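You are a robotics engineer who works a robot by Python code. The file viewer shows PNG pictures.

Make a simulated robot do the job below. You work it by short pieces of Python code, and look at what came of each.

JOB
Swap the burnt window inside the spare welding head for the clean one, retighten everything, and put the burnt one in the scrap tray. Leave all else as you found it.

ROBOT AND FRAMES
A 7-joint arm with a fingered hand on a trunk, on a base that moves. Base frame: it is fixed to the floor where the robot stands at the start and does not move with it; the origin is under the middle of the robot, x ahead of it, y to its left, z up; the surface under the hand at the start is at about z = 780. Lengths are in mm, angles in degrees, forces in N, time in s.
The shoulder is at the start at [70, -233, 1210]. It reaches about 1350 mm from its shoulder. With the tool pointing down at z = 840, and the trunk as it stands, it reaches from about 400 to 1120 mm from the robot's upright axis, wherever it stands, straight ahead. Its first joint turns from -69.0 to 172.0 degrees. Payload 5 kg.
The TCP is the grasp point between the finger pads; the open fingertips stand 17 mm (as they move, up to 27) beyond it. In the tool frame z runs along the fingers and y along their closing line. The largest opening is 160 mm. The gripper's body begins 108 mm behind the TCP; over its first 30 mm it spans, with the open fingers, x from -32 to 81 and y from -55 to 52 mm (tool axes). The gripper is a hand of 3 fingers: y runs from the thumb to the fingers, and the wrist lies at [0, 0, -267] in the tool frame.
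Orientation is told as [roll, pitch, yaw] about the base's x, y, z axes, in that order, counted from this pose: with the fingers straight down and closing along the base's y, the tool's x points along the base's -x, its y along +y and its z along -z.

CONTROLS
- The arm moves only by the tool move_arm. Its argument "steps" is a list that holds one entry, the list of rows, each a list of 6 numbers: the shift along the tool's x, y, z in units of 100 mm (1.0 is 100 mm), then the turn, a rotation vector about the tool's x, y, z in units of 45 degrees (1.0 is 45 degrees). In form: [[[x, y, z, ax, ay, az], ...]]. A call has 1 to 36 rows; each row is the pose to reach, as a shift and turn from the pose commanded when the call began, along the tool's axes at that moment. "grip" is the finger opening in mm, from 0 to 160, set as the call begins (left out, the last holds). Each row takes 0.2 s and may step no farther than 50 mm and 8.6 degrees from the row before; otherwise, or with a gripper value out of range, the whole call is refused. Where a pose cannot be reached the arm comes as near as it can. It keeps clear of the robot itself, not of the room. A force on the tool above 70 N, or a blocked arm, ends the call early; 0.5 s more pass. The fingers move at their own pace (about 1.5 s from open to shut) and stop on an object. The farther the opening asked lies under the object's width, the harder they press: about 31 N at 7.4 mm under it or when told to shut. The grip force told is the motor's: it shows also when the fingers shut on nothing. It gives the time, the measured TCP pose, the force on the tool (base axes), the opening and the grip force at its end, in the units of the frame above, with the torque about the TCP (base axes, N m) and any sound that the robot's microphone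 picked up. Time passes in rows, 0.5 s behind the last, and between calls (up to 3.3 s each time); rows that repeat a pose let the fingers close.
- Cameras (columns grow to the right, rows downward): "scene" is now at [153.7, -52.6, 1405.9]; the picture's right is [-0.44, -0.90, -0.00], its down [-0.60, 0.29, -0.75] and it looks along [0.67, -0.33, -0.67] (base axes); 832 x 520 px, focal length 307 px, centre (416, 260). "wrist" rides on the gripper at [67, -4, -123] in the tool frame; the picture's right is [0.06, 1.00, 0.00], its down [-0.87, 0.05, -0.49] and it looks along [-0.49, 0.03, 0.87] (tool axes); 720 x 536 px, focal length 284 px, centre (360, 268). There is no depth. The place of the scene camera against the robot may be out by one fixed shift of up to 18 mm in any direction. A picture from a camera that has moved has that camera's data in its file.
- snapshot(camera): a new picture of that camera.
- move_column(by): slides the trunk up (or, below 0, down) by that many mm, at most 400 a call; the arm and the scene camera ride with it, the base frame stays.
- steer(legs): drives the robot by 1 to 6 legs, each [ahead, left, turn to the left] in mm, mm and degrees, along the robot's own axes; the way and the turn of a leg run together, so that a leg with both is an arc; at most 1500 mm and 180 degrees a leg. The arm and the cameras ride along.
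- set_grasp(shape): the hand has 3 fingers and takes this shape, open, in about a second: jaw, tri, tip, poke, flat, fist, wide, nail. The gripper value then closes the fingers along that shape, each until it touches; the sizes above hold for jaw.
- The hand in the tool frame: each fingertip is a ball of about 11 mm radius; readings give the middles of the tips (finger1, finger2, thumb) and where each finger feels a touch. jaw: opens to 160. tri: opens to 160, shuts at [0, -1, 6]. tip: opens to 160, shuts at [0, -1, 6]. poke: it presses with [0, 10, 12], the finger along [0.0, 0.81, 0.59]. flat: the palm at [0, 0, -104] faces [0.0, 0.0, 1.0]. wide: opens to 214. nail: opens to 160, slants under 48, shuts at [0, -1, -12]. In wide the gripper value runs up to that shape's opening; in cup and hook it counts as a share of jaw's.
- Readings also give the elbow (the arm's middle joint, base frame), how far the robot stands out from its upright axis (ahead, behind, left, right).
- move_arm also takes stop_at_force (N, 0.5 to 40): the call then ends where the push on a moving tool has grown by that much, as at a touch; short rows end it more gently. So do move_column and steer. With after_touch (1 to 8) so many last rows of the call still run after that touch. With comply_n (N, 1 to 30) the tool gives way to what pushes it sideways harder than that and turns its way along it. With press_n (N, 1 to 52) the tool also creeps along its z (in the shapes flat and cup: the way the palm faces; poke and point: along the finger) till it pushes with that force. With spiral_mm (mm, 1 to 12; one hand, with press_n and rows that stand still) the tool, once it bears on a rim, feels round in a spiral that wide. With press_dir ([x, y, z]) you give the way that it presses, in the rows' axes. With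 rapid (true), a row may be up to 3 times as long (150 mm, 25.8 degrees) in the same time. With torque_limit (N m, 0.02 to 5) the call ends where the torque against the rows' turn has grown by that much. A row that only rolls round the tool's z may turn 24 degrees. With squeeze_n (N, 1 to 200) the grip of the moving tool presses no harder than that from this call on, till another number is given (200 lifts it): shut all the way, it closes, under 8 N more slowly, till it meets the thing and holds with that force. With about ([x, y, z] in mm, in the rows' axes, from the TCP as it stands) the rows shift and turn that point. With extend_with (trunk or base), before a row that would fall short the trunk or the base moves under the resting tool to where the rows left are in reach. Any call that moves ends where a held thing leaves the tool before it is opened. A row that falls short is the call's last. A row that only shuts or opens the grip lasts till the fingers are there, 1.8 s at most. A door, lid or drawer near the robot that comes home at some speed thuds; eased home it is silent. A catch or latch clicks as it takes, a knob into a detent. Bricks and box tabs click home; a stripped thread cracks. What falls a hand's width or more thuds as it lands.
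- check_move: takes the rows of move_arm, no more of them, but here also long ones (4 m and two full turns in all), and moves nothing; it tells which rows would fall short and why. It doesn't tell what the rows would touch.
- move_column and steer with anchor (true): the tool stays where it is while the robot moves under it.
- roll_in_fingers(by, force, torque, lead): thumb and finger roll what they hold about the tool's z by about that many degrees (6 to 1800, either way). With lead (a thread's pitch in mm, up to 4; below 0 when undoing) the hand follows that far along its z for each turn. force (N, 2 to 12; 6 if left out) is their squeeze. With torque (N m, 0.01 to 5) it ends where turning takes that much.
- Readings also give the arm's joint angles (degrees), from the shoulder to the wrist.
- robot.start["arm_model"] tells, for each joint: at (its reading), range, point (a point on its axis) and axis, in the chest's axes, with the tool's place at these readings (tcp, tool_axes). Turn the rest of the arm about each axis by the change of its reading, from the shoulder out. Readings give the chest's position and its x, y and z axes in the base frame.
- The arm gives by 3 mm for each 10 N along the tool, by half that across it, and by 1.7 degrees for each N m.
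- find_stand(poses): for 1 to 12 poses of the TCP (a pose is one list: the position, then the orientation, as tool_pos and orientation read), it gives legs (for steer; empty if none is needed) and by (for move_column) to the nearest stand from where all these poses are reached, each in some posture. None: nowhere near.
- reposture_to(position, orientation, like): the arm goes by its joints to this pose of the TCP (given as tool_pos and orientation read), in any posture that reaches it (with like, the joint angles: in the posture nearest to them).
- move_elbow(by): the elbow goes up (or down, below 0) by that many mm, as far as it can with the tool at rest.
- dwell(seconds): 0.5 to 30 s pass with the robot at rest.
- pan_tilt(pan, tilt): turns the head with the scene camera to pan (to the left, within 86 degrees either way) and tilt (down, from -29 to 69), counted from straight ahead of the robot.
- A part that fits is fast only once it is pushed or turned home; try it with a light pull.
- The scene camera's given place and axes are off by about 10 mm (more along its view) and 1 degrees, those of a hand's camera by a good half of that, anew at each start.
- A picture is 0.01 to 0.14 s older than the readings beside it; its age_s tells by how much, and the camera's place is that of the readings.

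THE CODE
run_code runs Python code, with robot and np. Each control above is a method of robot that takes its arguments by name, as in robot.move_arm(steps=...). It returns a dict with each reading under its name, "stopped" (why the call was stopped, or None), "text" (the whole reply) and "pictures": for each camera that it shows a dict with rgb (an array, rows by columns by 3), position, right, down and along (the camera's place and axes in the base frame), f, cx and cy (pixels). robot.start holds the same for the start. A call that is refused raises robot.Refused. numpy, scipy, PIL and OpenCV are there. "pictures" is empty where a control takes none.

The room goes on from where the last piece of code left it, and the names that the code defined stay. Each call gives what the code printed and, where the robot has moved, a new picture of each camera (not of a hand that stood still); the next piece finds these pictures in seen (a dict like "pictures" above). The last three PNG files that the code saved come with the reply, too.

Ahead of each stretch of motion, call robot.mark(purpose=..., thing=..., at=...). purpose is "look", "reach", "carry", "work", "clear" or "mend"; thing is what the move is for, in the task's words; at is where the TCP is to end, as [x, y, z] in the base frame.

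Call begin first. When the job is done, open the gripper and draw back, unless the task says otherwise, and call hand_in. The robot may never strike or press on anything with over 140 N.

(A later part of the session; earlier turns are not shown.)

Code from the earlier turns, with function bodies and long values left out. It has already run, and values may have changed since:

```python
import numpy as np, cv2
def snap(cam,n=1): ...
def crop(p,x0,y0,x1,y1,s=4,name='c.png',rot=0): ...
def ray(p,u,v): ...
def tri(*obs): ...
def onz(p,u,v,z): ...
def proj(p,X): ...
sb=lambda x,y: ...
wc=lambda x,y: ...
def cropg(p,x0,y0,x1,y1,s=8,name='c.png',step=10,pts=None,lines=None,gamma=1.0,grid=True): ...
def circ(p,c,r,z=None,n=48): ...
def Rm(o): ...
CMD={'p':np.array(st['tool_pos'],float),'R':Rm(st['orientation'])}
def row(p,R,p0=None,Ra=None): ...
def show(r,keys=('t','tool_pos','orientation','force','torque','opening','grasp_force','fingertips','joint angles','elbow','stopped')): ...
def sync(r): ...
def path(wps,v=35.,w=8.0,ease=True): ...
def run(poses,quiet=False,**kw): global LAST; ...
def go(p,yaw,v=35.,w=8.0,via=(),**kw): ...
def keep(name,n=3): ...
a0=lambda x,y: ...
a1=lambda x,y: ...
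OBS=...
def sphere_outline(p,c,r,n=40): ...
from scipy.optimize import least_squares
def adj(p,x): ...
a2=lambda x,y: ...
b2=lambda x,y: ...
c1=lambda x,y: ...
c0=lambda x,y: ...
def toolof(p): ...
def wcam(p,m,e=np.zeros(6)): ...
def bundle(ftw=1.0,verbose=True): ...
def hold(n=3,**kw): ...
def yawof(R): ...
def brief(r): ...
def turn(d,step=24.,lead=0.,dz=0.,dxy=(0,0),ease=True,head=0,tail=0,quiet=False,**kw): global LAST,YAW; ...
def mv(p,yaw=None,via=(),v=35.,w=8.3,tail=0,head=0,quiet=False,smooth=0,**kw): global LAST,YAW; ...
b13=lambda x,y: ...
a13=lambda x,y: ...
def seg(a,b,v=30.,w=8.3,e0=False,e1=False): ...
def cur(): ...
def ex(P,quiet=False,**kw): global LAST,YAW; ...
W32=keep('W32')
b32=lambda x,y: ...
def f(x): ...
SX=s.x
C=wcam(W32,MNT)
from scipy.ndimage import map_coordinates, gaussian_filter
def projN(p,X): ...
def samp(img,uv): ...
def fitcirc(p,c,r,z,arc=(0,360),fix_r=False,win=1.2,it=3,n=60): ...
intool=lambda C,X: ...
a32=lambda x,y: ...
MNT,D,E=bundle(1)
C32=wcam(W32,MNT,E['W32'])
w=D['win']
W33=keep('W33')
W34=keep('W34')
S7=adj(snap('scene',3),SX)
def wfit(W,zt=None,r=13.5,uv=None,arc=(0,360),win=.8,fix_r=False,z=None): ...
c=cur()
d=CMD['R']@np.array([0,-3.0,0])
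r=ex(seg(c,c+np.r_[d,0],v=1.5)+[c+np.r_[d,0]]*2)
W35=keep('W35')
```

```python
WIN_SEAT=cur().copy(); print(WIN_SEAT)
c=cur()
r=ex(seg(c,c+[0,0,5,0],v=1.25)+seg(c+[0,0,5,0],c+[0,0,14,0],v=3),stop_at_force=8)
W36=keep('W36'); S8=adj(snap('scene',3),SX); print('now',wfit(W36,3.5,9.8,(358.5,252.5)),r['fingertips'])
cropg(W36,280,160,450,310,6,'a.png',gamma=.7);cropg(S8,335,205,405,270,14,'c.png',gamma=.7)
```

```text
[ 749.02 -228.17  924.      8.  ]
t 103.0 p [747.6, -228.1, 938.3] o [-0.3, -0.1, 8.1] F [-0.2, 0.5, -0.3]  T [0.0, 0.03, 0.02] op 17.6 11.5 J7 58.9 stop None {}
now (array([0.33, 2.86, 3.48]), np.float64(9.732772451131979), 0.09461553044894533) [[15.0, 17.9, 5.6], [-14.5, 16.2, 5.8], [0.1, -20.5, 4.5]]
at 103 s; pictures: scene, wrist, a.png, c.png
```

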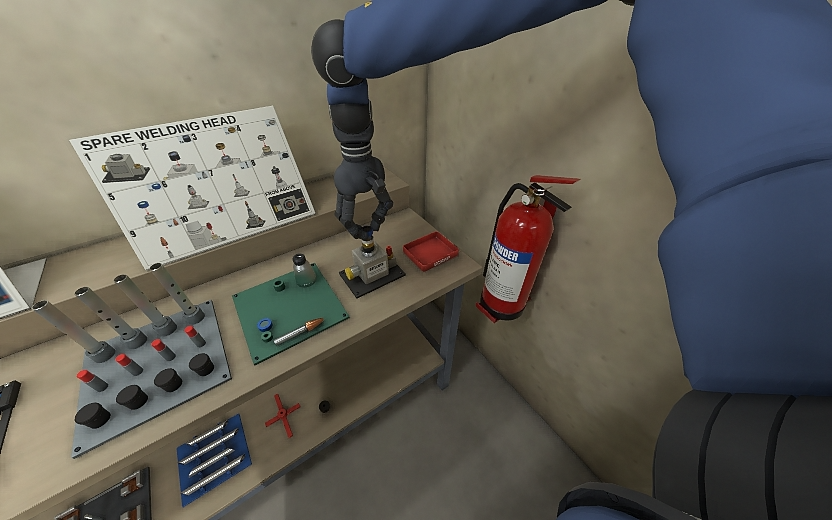

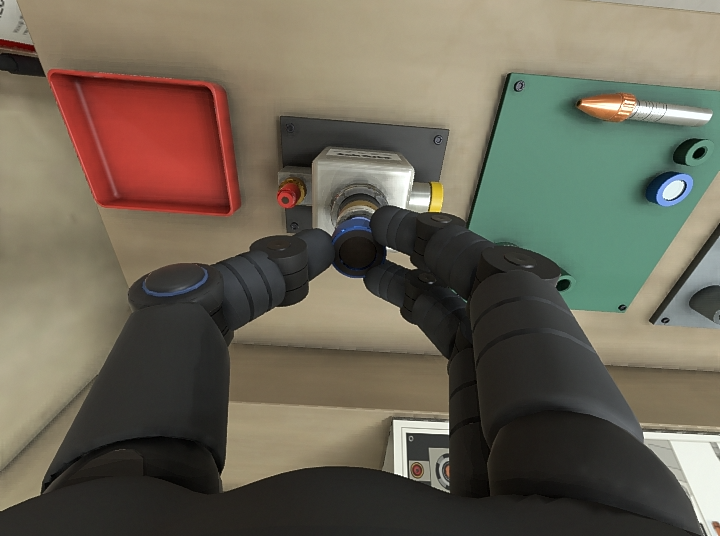

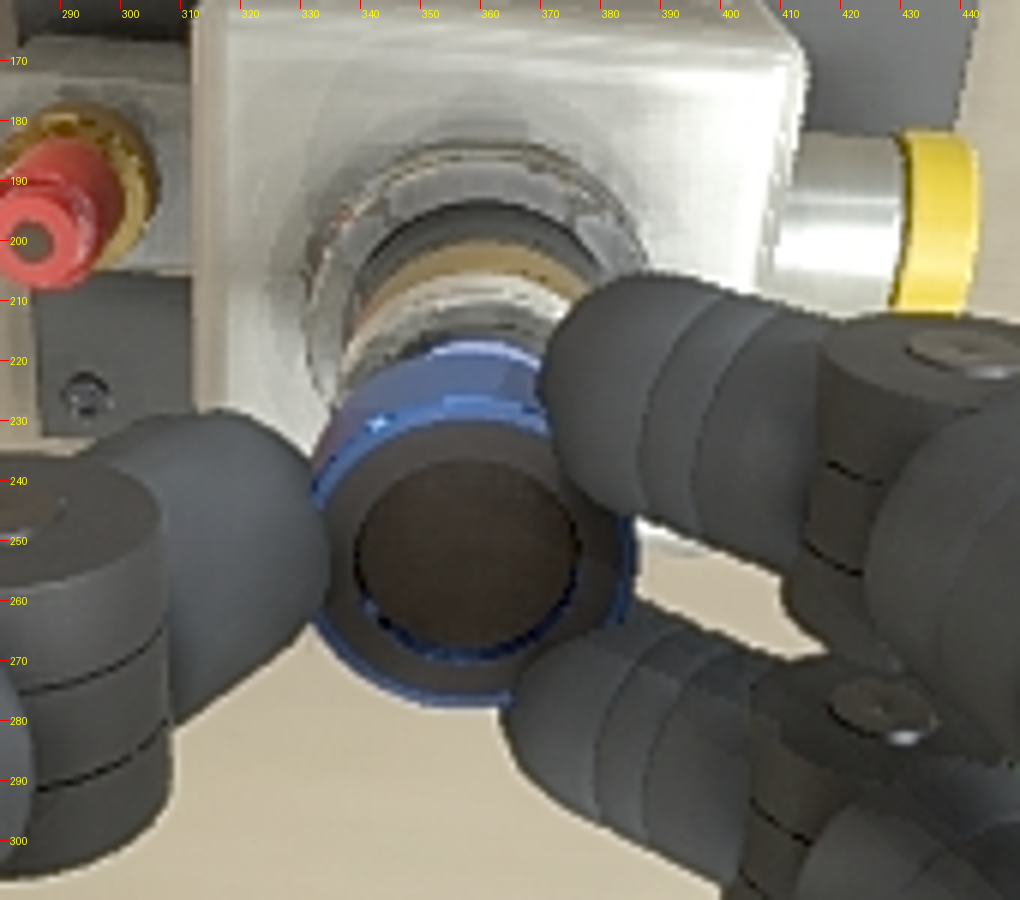

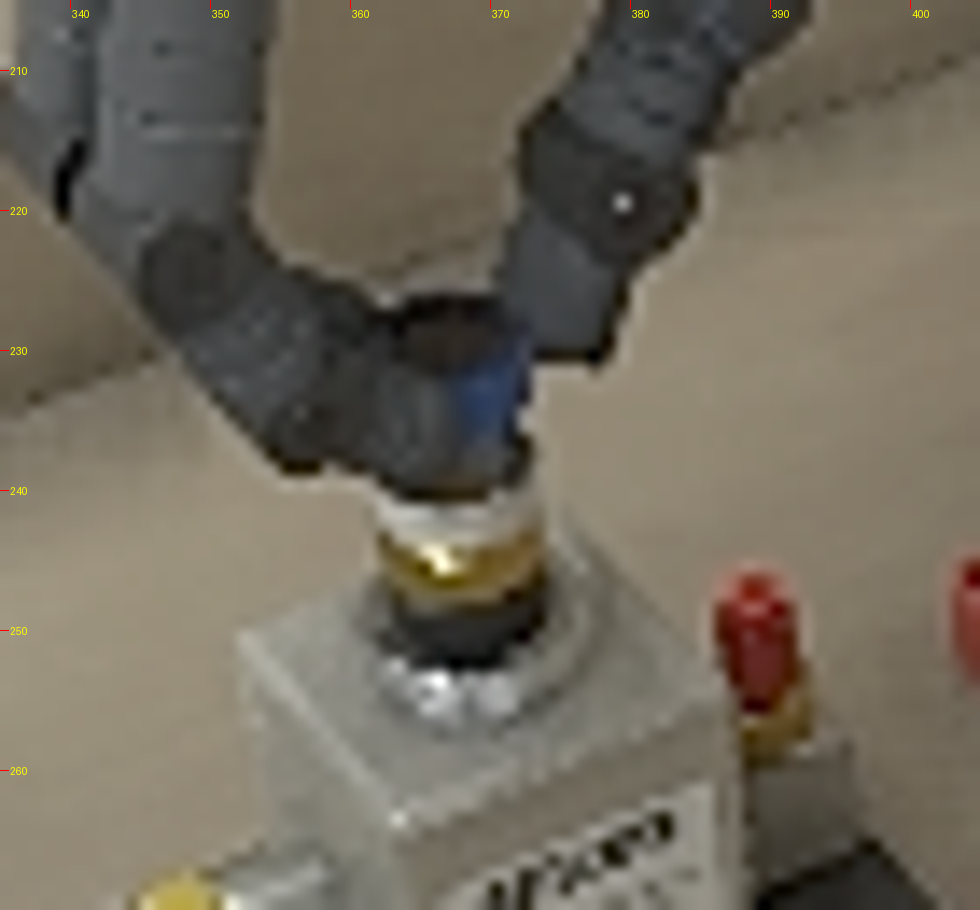

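```python
r=mv([735,-10,816],8,via=[([748,-222,962],8),([740,-150,955],8),([735,-25,880],8)],v=28,smooth=2)
W37=keep('W37'); S9=adj(snap('scene',3),SX)
c=cur()
r=ex(seg(c,c+[0,0,-5,0],v=2.5)+seg(c+[0,0,-5,0],c+[0,0,-17,0],v=1.0),stop_at_force=2.0)
print(r['fingertips'],r.get('touch'))
W38=keep('W38')
print('now',wfit(W38,3.5,9.8,(358.5,252.5)))
cropg(W37,250,130,620,330,4,'a.png',gamma=.7);cropg(W38,280,160,450,310,6,'b.png',gamma=.7);cropg(S9,335,215,405,280,14,'c.png',gamma=.7)
```

```text
t 106.1 p [735.4, -10.1, 815.0] o [-0.3, 0.0, 8.1] F [-0.3, 0.0, 0.2]  T [-0.01, 0.03, 0.02] op 17.4 12.1 J7 75.3 stop None {}
t 108.3 p [735.3, -10.7, 807.5] o [-0.2, 0.0, 8.1] F [-0.6, -0.4, 0.5]  T [0.0, 0.05, -0.01] op 17.5 11.8 J7 75.1 stop stopped in row 9: the force on the tool changed by as much as was asked; the commanded pose now lies on the row's line, as far along as the tool got {}
[[14.8, 17.2, 6.2], [-14.5, 16.2, 5.8], [0.1, -20.5, 4.5]] [[10.8, 12.7, 6.9], [-9.5, 11.4, 5.6], [0.5, -13.3, 5.0]]
now (array([0.22, 2.8 , 3.49]), np.float64(9.613795187318662), 0.11144493551855827)
at 108 s; pictures: scene, wrist, a.png, b.png, c.png
```

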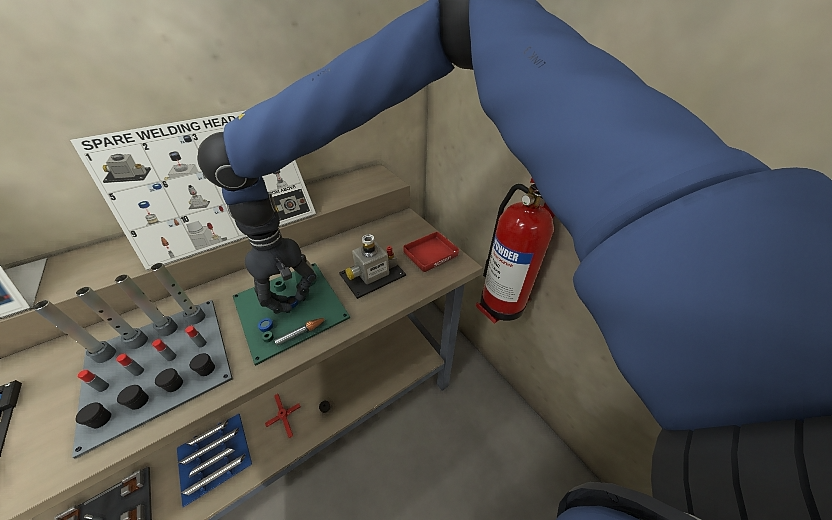

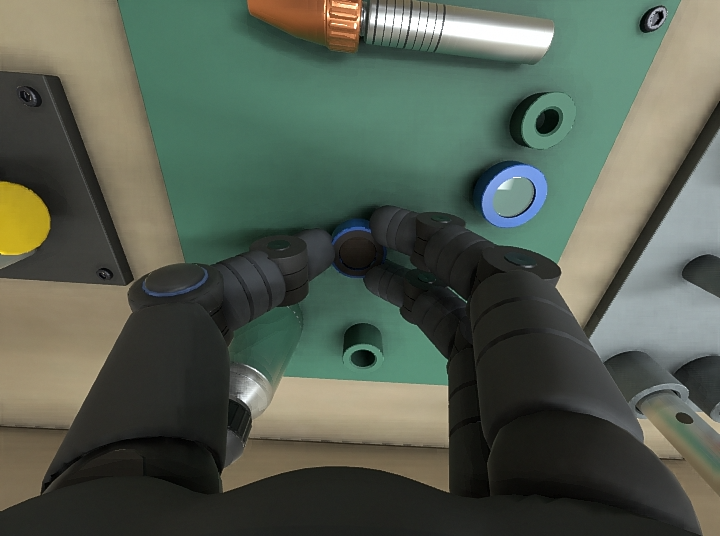

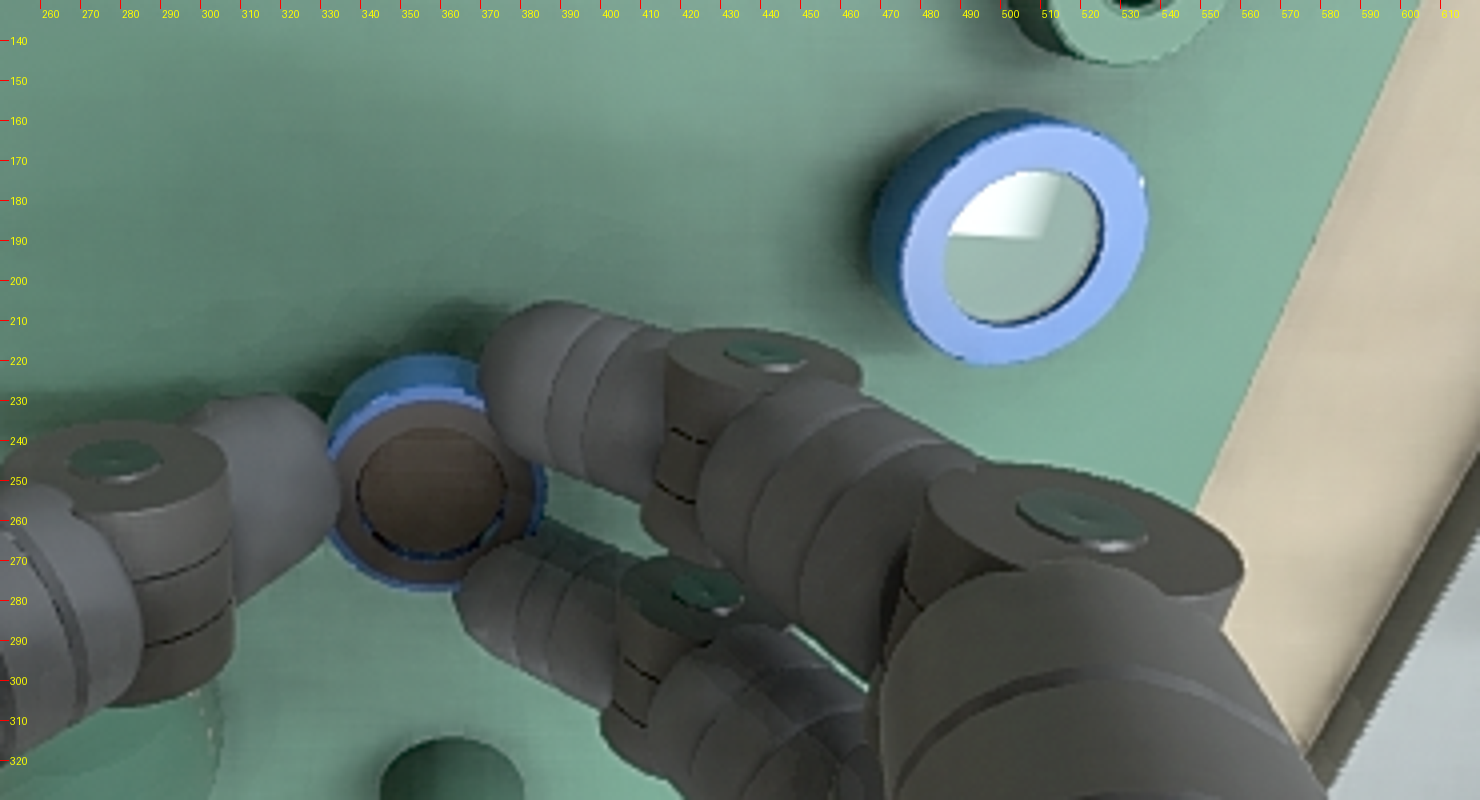

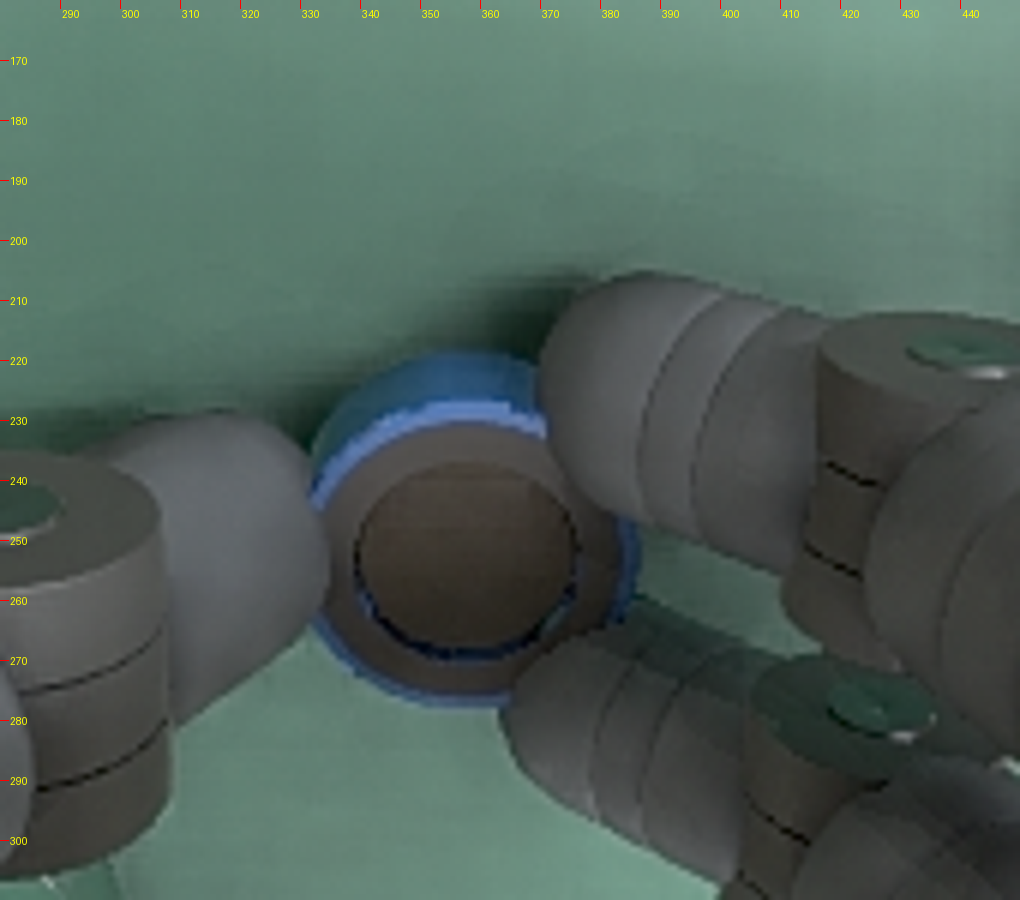

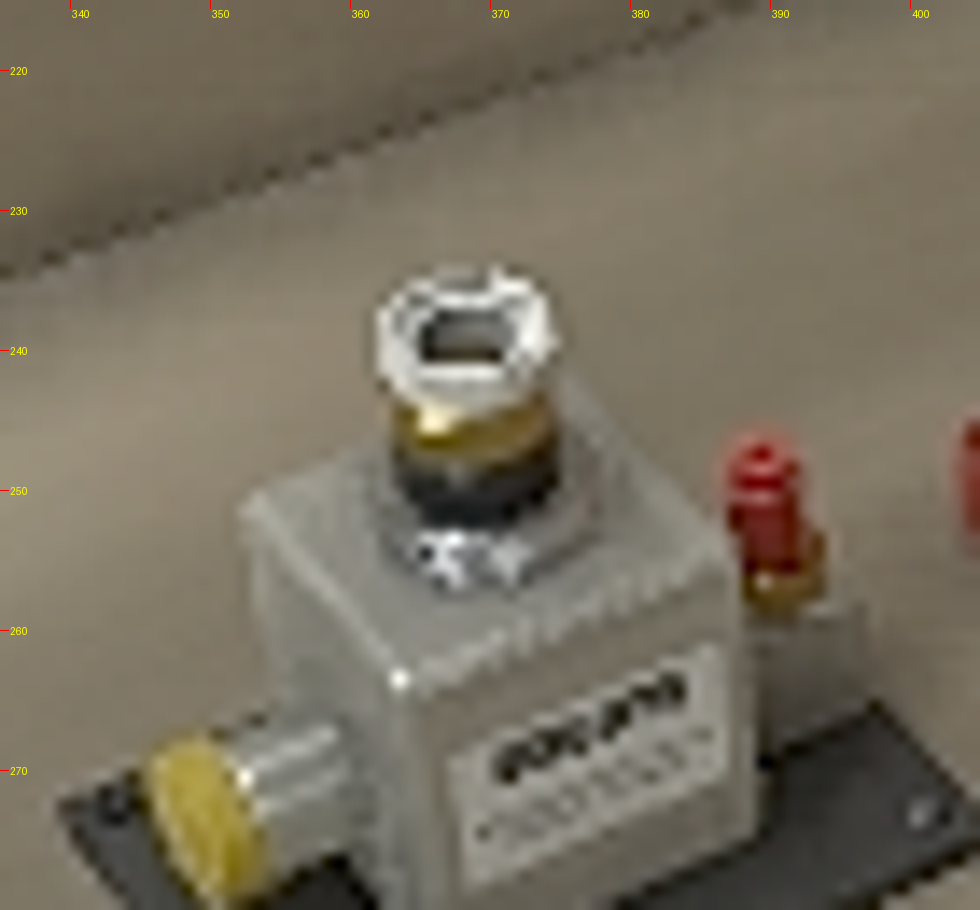

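```python
BURNT=cur().copy(); print(BURNT)
robot.mark(purpose='clear',thing='burnt window',at=[735,-8,810])
c=cur()
r=ex([c+[0,0,.5,0]]*2,grip=42)
W39=keep('W39'); print(r['fingertips'],r.get('touch'))
for zt in (3.5,5.5,7.5,9.5):
    print(zt,'burnt',wfit(W39,zt,9.8,(358,251)),'clean',wfit(W39,zt,14.8,(513,195),arc=(0,150),win=1.2),wfit(W39,zt,9.8,(513,195),win=1.0))
cropg(W39,280,160,450,310,6,'a.png',gamma=.7);cropg(W39,450,80,600,240,6,'b.png',gamma=.7)
```

```text
[735.  -10.  807.5   8. ]
t 109.7 p [734.6, -9.9, 806.8] o [-0.3, -0.1, 8.1] F [0.0, 0.3, 1.0]  T [-0.03, 0.01, 0.02] op 42.0 0.1 J7 75.1 stop None {}
[[14.8, 32.1, 6.8], [-14.5, 31.2, 6.3], [-0.1, -33.2, 4.3]] None
3.5 burnt (array([1.41, 2.24, 3.49]), np.float64(9.55974198608492), 0.08337636029479345) clean (array([34.04, 73.42,  3.19]), np.float64(14.4652893017135), 0.07037814088407224) (array([34.18, 73.26,  3.19]), np.float64(9.557085690909267), 0.08247303241006687)
5.5 burnt (array([0.42, 2.26, 5.49]), np.float64(9.709003523914202), 0.08532183901380197) clean (array([33.56, 74.51,  5.19]), np.float64(14.686495035454113), 0.0705423883785059) (array([33.7 , 74.36,  5.19]), np.float64(9.702630571648562), 0.08141880767369614)
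7.5 burnt (array([-0.56,  2.28,  7.49]), np.float64(9.85915294090844), 0.08839297238052168) clean (array([33.08, 75.61,  7.18]), np.float64(14.906476007675066), 0.07213549873907521) (array([33.21, 75.45,  7.18]), np.float64(9.849307959347211), 0.08259984109424057)
9.5 burnt (array([-1.48,  2.32,  9.49]), np.float64(9.960390759245835), 0.09776153134956012) clean (array([32.59, 76.71,  9.18]), np.float64(15.127043533292165), 0.07234288906497444) (array([32.73, 76.55,  9.18]), np.float64(9.996215931003004), 0.08011242878043134)
at 110 s; pictures: scene, wrist, a.png, b.png
```

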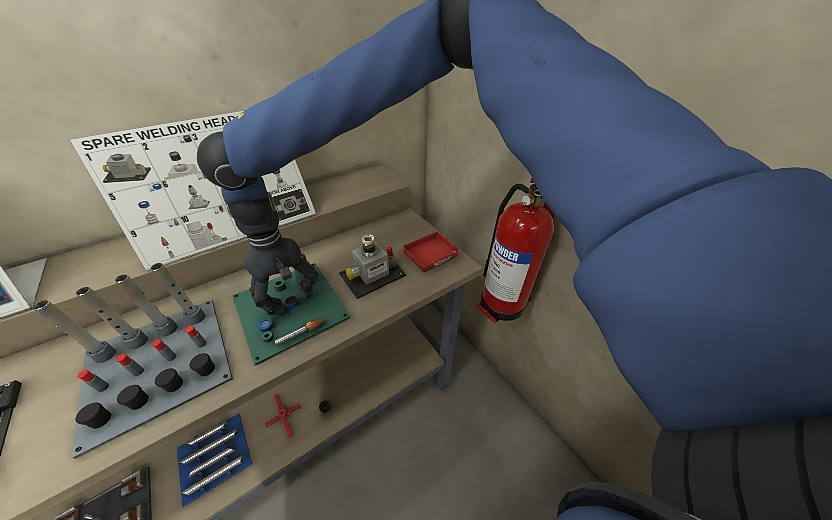

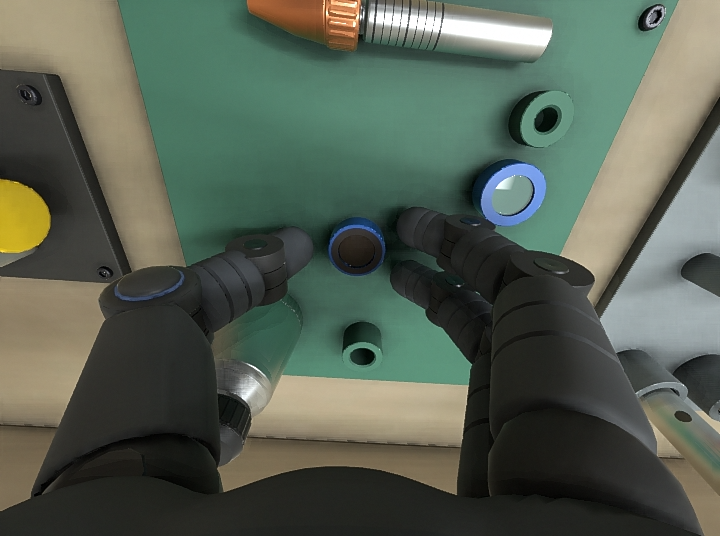

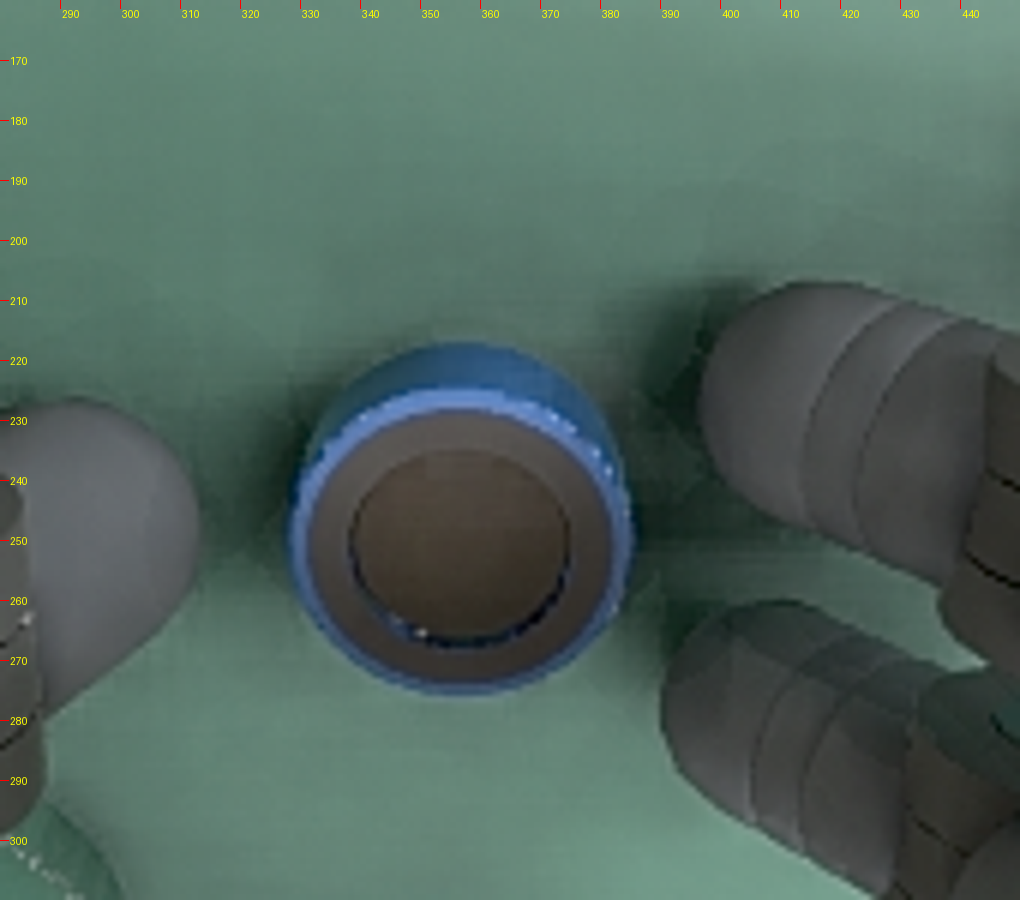

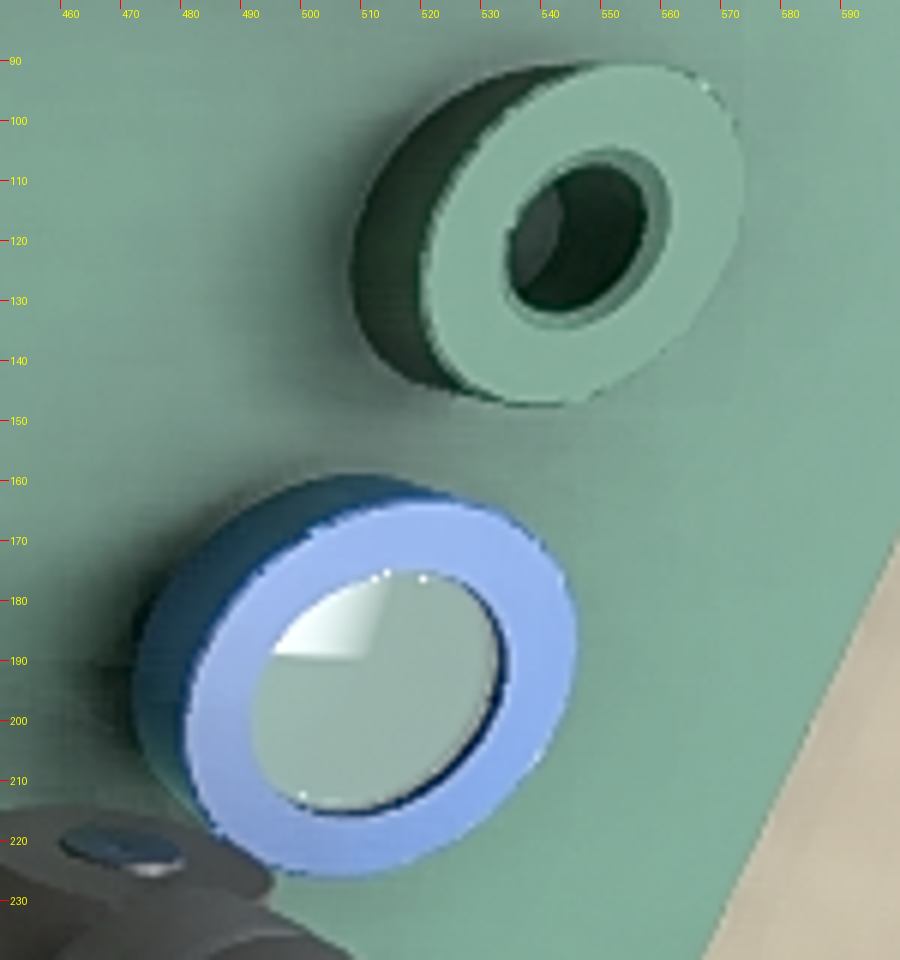

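```python
BURNT_XY=(CMD['p']+CMD['R']@np.array([0.4,2.3,0]))[:2]
CLEAN_XY=(CMD['p']+CMD['R']@np.array([33.6,74.4,0]))[:2]; print(BURNT_XY,CLEAN_XY)
T=CLEAN_XY-(Rm([0,0,-16])@np.array([0.3,2.9,0]))[:2]
robot.mark(purpose='reach',thing='clean window',at=[T[0],T[1]+2,807])
r=mv([T[0],T[1],813],-16,via=[([735,-10,838],6),([T[0],T[1],838],-14)],v=16,smooth=1)
W40=keep('W40')
print('clean',wfit(W40,10.5,9.7,(357,245),win=1.0),wfit(W40,10.5,14.7,(357,245),arc=(-90,60),win=1.0))
cropg(W40,260,130,450,310,6,'a.png',gamma=.7)
```

```text
[734.28  -7.78] [691.37  59.  ]
t 112.0 p [690.8, 56.3, 812.4] o [0.0, -0.3, -15.8] F [-0.6, -0.2, 0.2]  T [-0.03, -0.02, 0.01] op 42.2 0.2 J7 106.0 stop None {}
clean (array([ 0.61,  2.61, 10.49]), np.float64(9.485198651871249), 0.09609503497686145) (array([ 0.2 ,  2.66, 10.49]), np.float64(14.804358758201548), 0.08468752209626995)
at 112 s; pictures: scene, wrist, a.png
```

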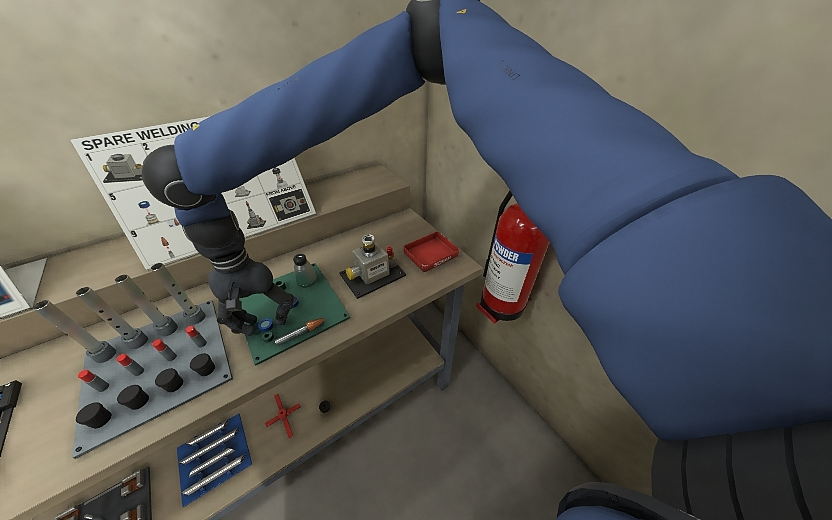

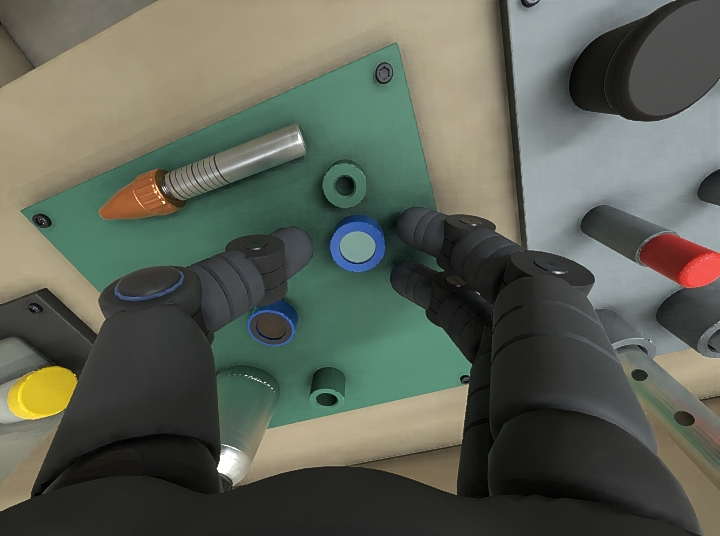

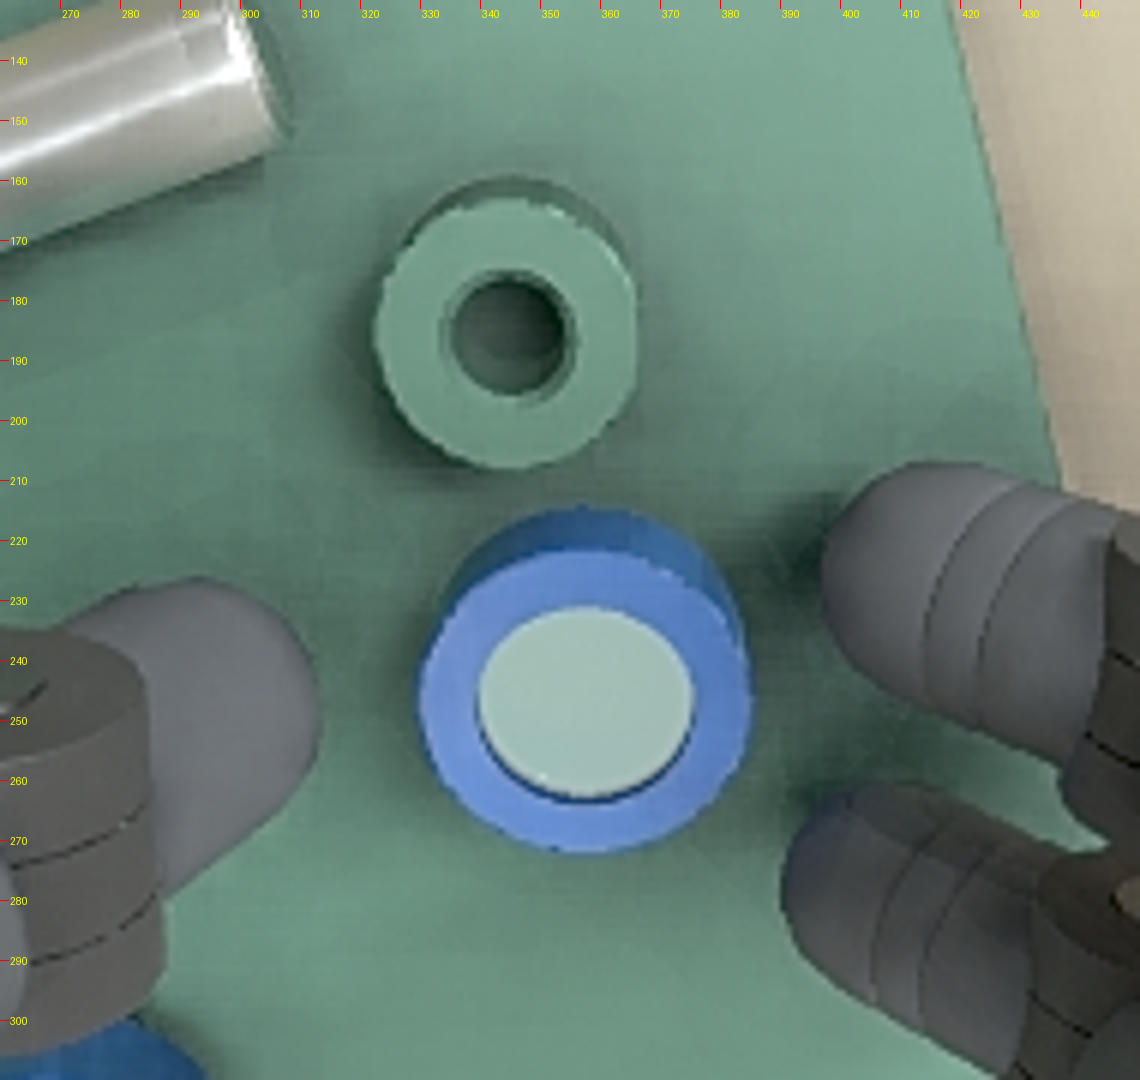

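```python
c=cur()
r=ex(seg(c,c+[0,0,-6.2,0],v=1.25),stop_at_force=2.0); print(r['fingertips'],r.get('touch'),CMD['p'])
r=hold(3,grip=0,squeeze_n=12,quiet=True); brief(r); print(r['fingertips'],r.get('touch'))
W41=keep('W41')
for zt in (3.5,4.5,5.5): print('clean',wfit(W41,zt,9.7,(357,251),win=1.0))
cropg(W41,280,160,450,310,6,'a.png',gamma=.7)
```

```text
t 113.7 p [690.2, 55.7, 806.1] o [0.1, -0.3, -15.8] F [0.0, -0.4, -0.1]  T [0.04, 0.01, -0.01] op 41.9 0.1 J7 106.1 stop stopped in row 5: the force on the tool changed by as much as was asked; the commanded pose now lies on the row's line, as far along as the tool got {}
[[15.1, 31.5, 5.7], [-14.5, 31.2, 6.3], [-0.1, -33.2, 4.3]] [[19.7, 30.3, 19.3], None, None] [690.86  56.13 806.1 ]
t 114.9 p [690.2, 55.7, 806.0] o [0.0, -0.3, -15.8] F [0.4, -0.2, 0.6] [-0.09, -0.21, 1.11] T [-0.02, 0.03, 0.0] op 21.5 12.2 J7 106.1 stop None {}
[[15.5, 21.7, 5.5], [-15.0, 20.9, 6.3], [-0.4, -21.1, 5.1]] [[9.0, 14.5, 6.6], [-7.9, 15.2, 5.8], [1.3, -13.4, 5.8]]
clean (array([1.44, 3.31, 3.48]), np.float64(9.307765918781199), 0.11872851109108762)
clean (array([0.95, 3.33, 4.49]), np.float64(9.378368773967983), 0.11887228505170366)
clean (array([0.46, 3.35, 5.49]), np.float64(9.446729413203949), 0.11719540338515966)
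at 115 s; pictures: scene, wrist, a.png
```

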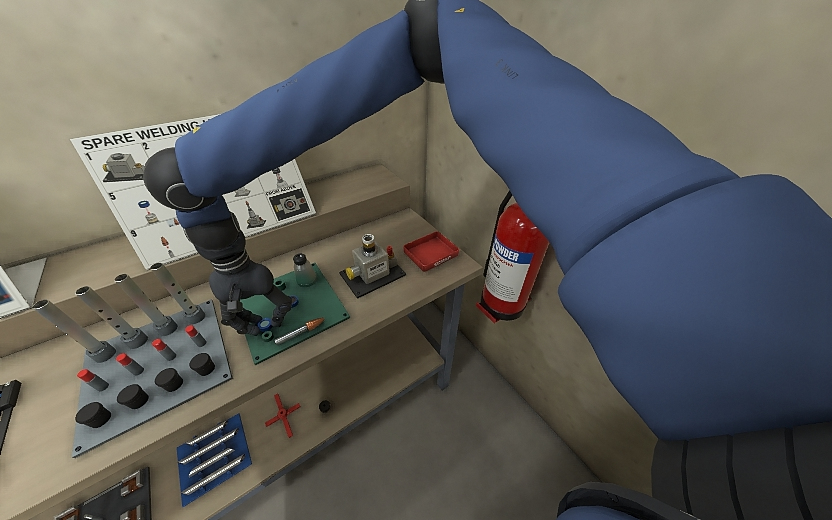

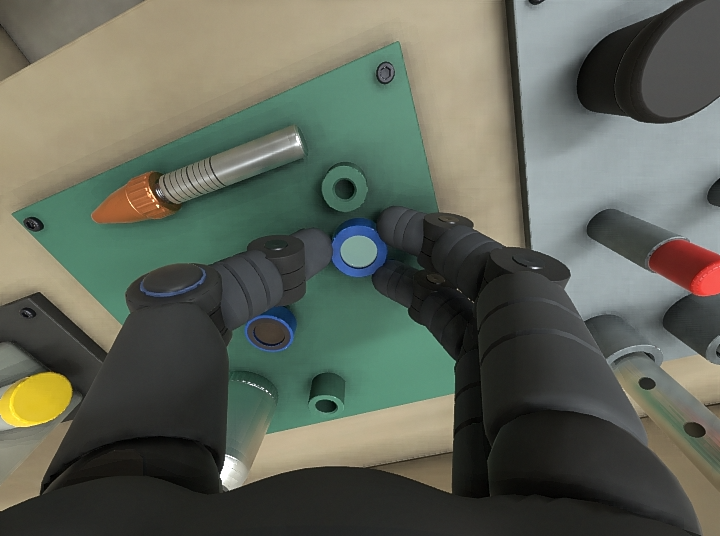

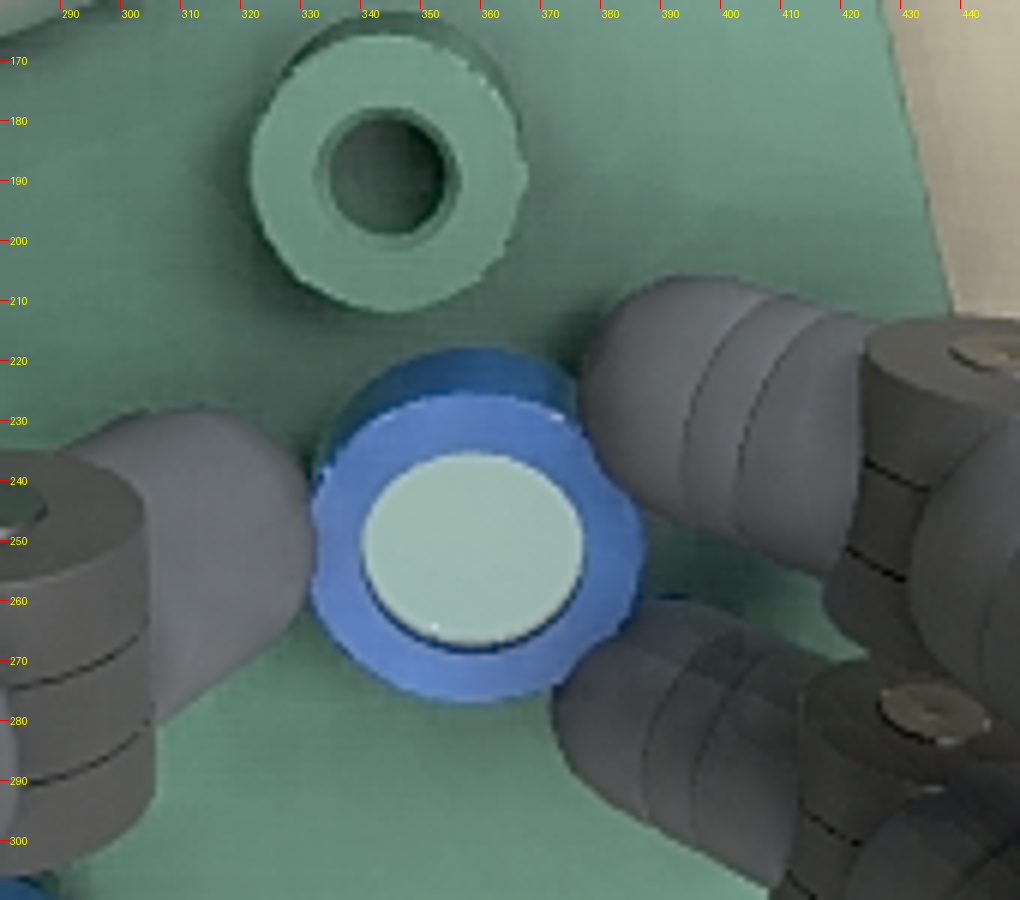

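```python
robot.mark(purpose='carry',thing='clean window onto the stack in the head',at=[749,-226,925])
c=cur()
r=ex(seg(c,c+[0,0,8,0],v=4),quiet=True); brief(r); print(r['fingertips'],r.get('touch'))
W42=keep('W42'); print('clean',wfit(W42,4.5,9.5,(358,251),win=1.0))
if r['opening']>14:
    r=mv([749.1,-228.3,940],8,via=[([c[0]+3,c[1]-6,860],-14),([735,-130,962],2),([749.1,-228.3,964],8)],v=26,smooth=2)
    W43=keep('W43'); print(r['fingertips'],r.get('touch')); print('clean',wfit(W43,4.5,9.5,(358,251),win=1.0))
    cropg(W43,300,165,420,295,9,'a.png',gamma=.7); cropg(W36,300,165,420,295,9,'b.png',gamma=.7)
```

```text
t 115.7 p [692.3, 57.0, 815.3] o [-0.1, -0.4, -15.9] F [0.0, -0.5, -0.2]  T [-0.01, -0.03, -0.01] op 21.5 11.8 J7 106.1 stop None {}
[[15.5, 21.7, 5.5], [-14.6, 19.9, 5.9], [0.1, -20.7, 3.8]] [[10.1, 15.7, 6.2], [-8.5, 14.3, 6.5], [0.6, -10.7, 4.3]]
clean (array([0.81, 4.35, 4.49]), np.float64(9.405487905264085), 0.08759115963292707)
t 119.4 p [747.8, -227.7, 940.7] o [-0.3, 0.0, 7.7] F [-0.1, -0.4, -0.7]  T [0.0, 0.02, -0.02] op 21.5 12.4 J7 59.0 stop None {}
[[15.5, 21.7, 5.5], [-14.6, 19.9, 5.9], [0.1, -20.7, 3.8]] [[9.9, 15.2, 5.3], [-9.4, 15.3, 5.1], [1.2, -10.6, 4.1]]
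clean (array([0.8 , 4.39, 4.48]), np.float64(9.411833790196726), 0.08471320697736662)
at 119 s; pictures: scene, wrist, a.png, b.png
```

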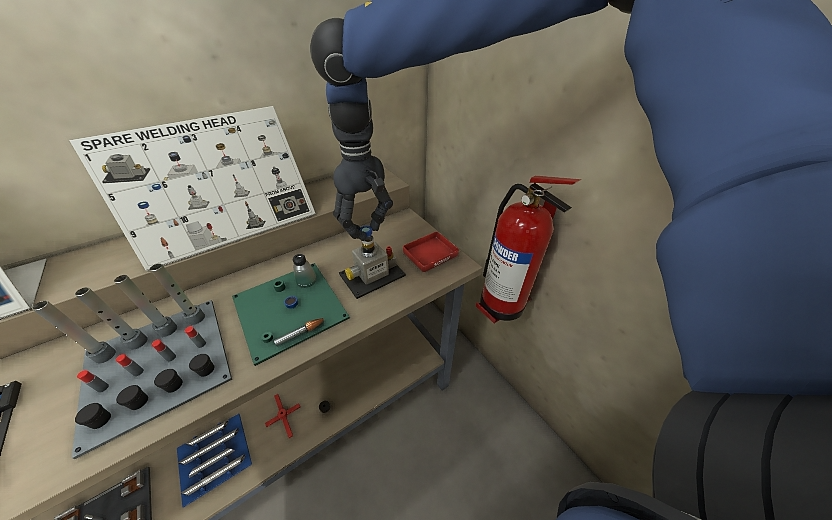

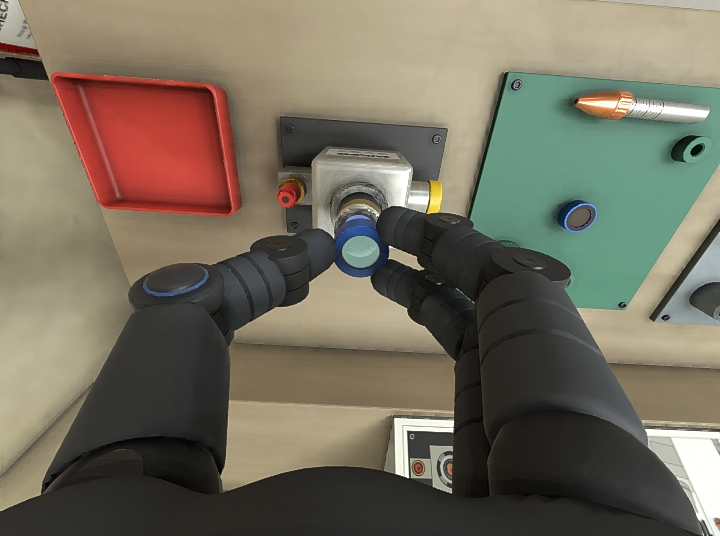

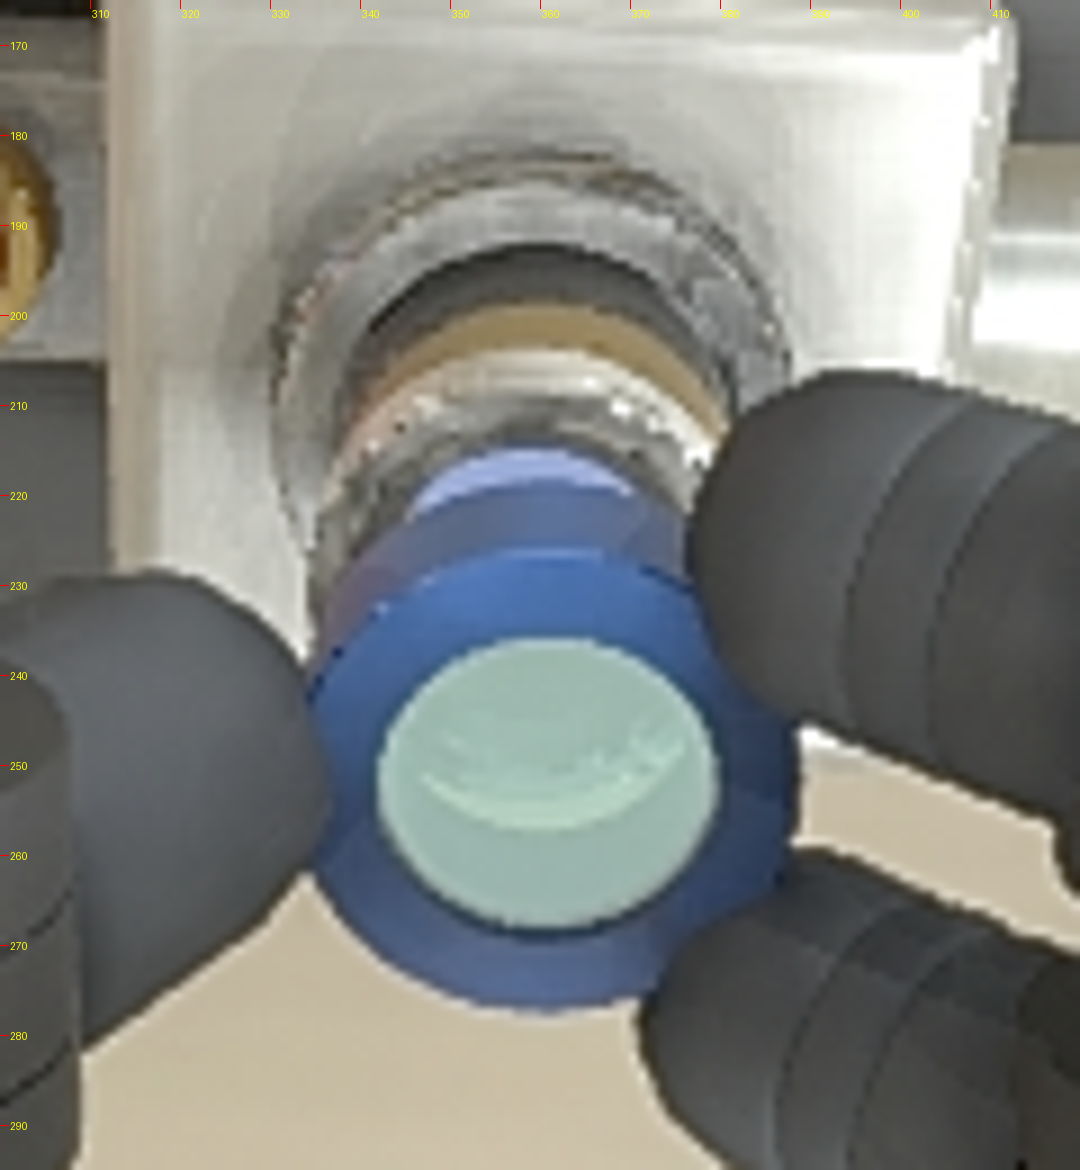

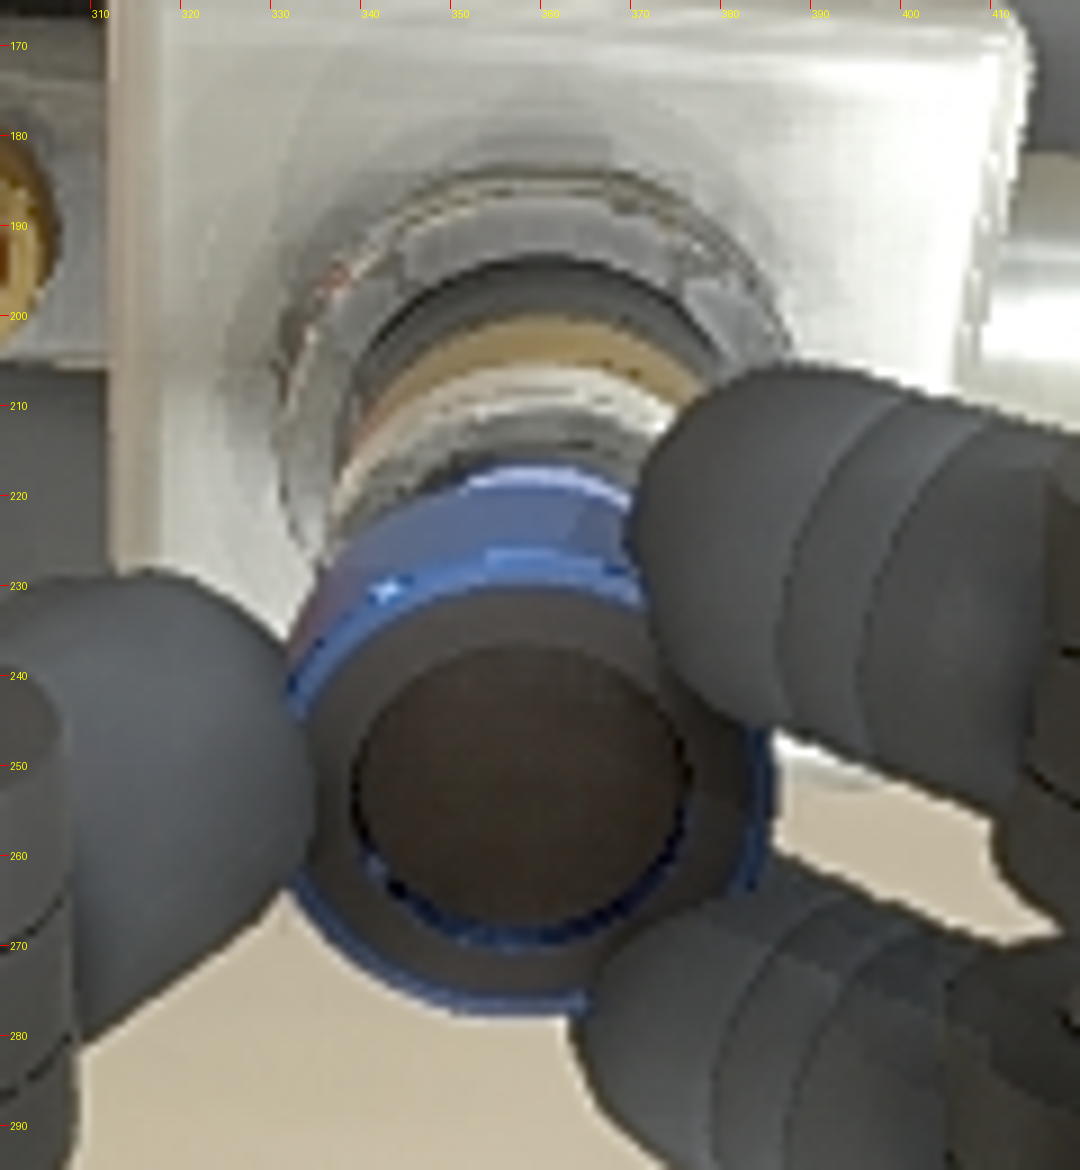

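```python
def arcfit(W,z,r,guess,arc=(135,225),win=.7):
    C=wcam(W,MNT); zz=C['tp'][2]-z
    g=C['tp']+C['tR']@np.r_[guess,z]
    X,rr,e=fitcirc(C,g,r,zz,arc=arc,win=win,fix_r=True,n=40); return intool(C,X),e
c=cur(); d=CMD['R']@np.array([0,-1.9,0])
r=ex(seg(c,c+np.r_[d[:2],-9,0],v=3,e1=True)+[c+np.r_[d[:2],-9,0]])
W44=keep('W44',4)
print('clean',wfit(W44,4.5,9.5,(360,251),win=1.0))
cropg(W44,300,165,420,295,9,'a.png',gamma=.7); cropg(W35,300,165,420,295,9,'b.png',gamma=.7)
```

```text
t 120.5 p [748.5, -228.7, 932.9] o [-0.3, 0.0, 7.7] F [-0.1, 0.0, 0.1]  T [-0.01, -0.03, -0.01] op 21.6 12.1 J7 58.8 stop None {}
clean (array([0.8 , 4.4 , 4.48]), np.float64(9.416945483942136), 0.09680252748569984)
at 121 s; pictures: scene, wrist, a.png, b.png
```

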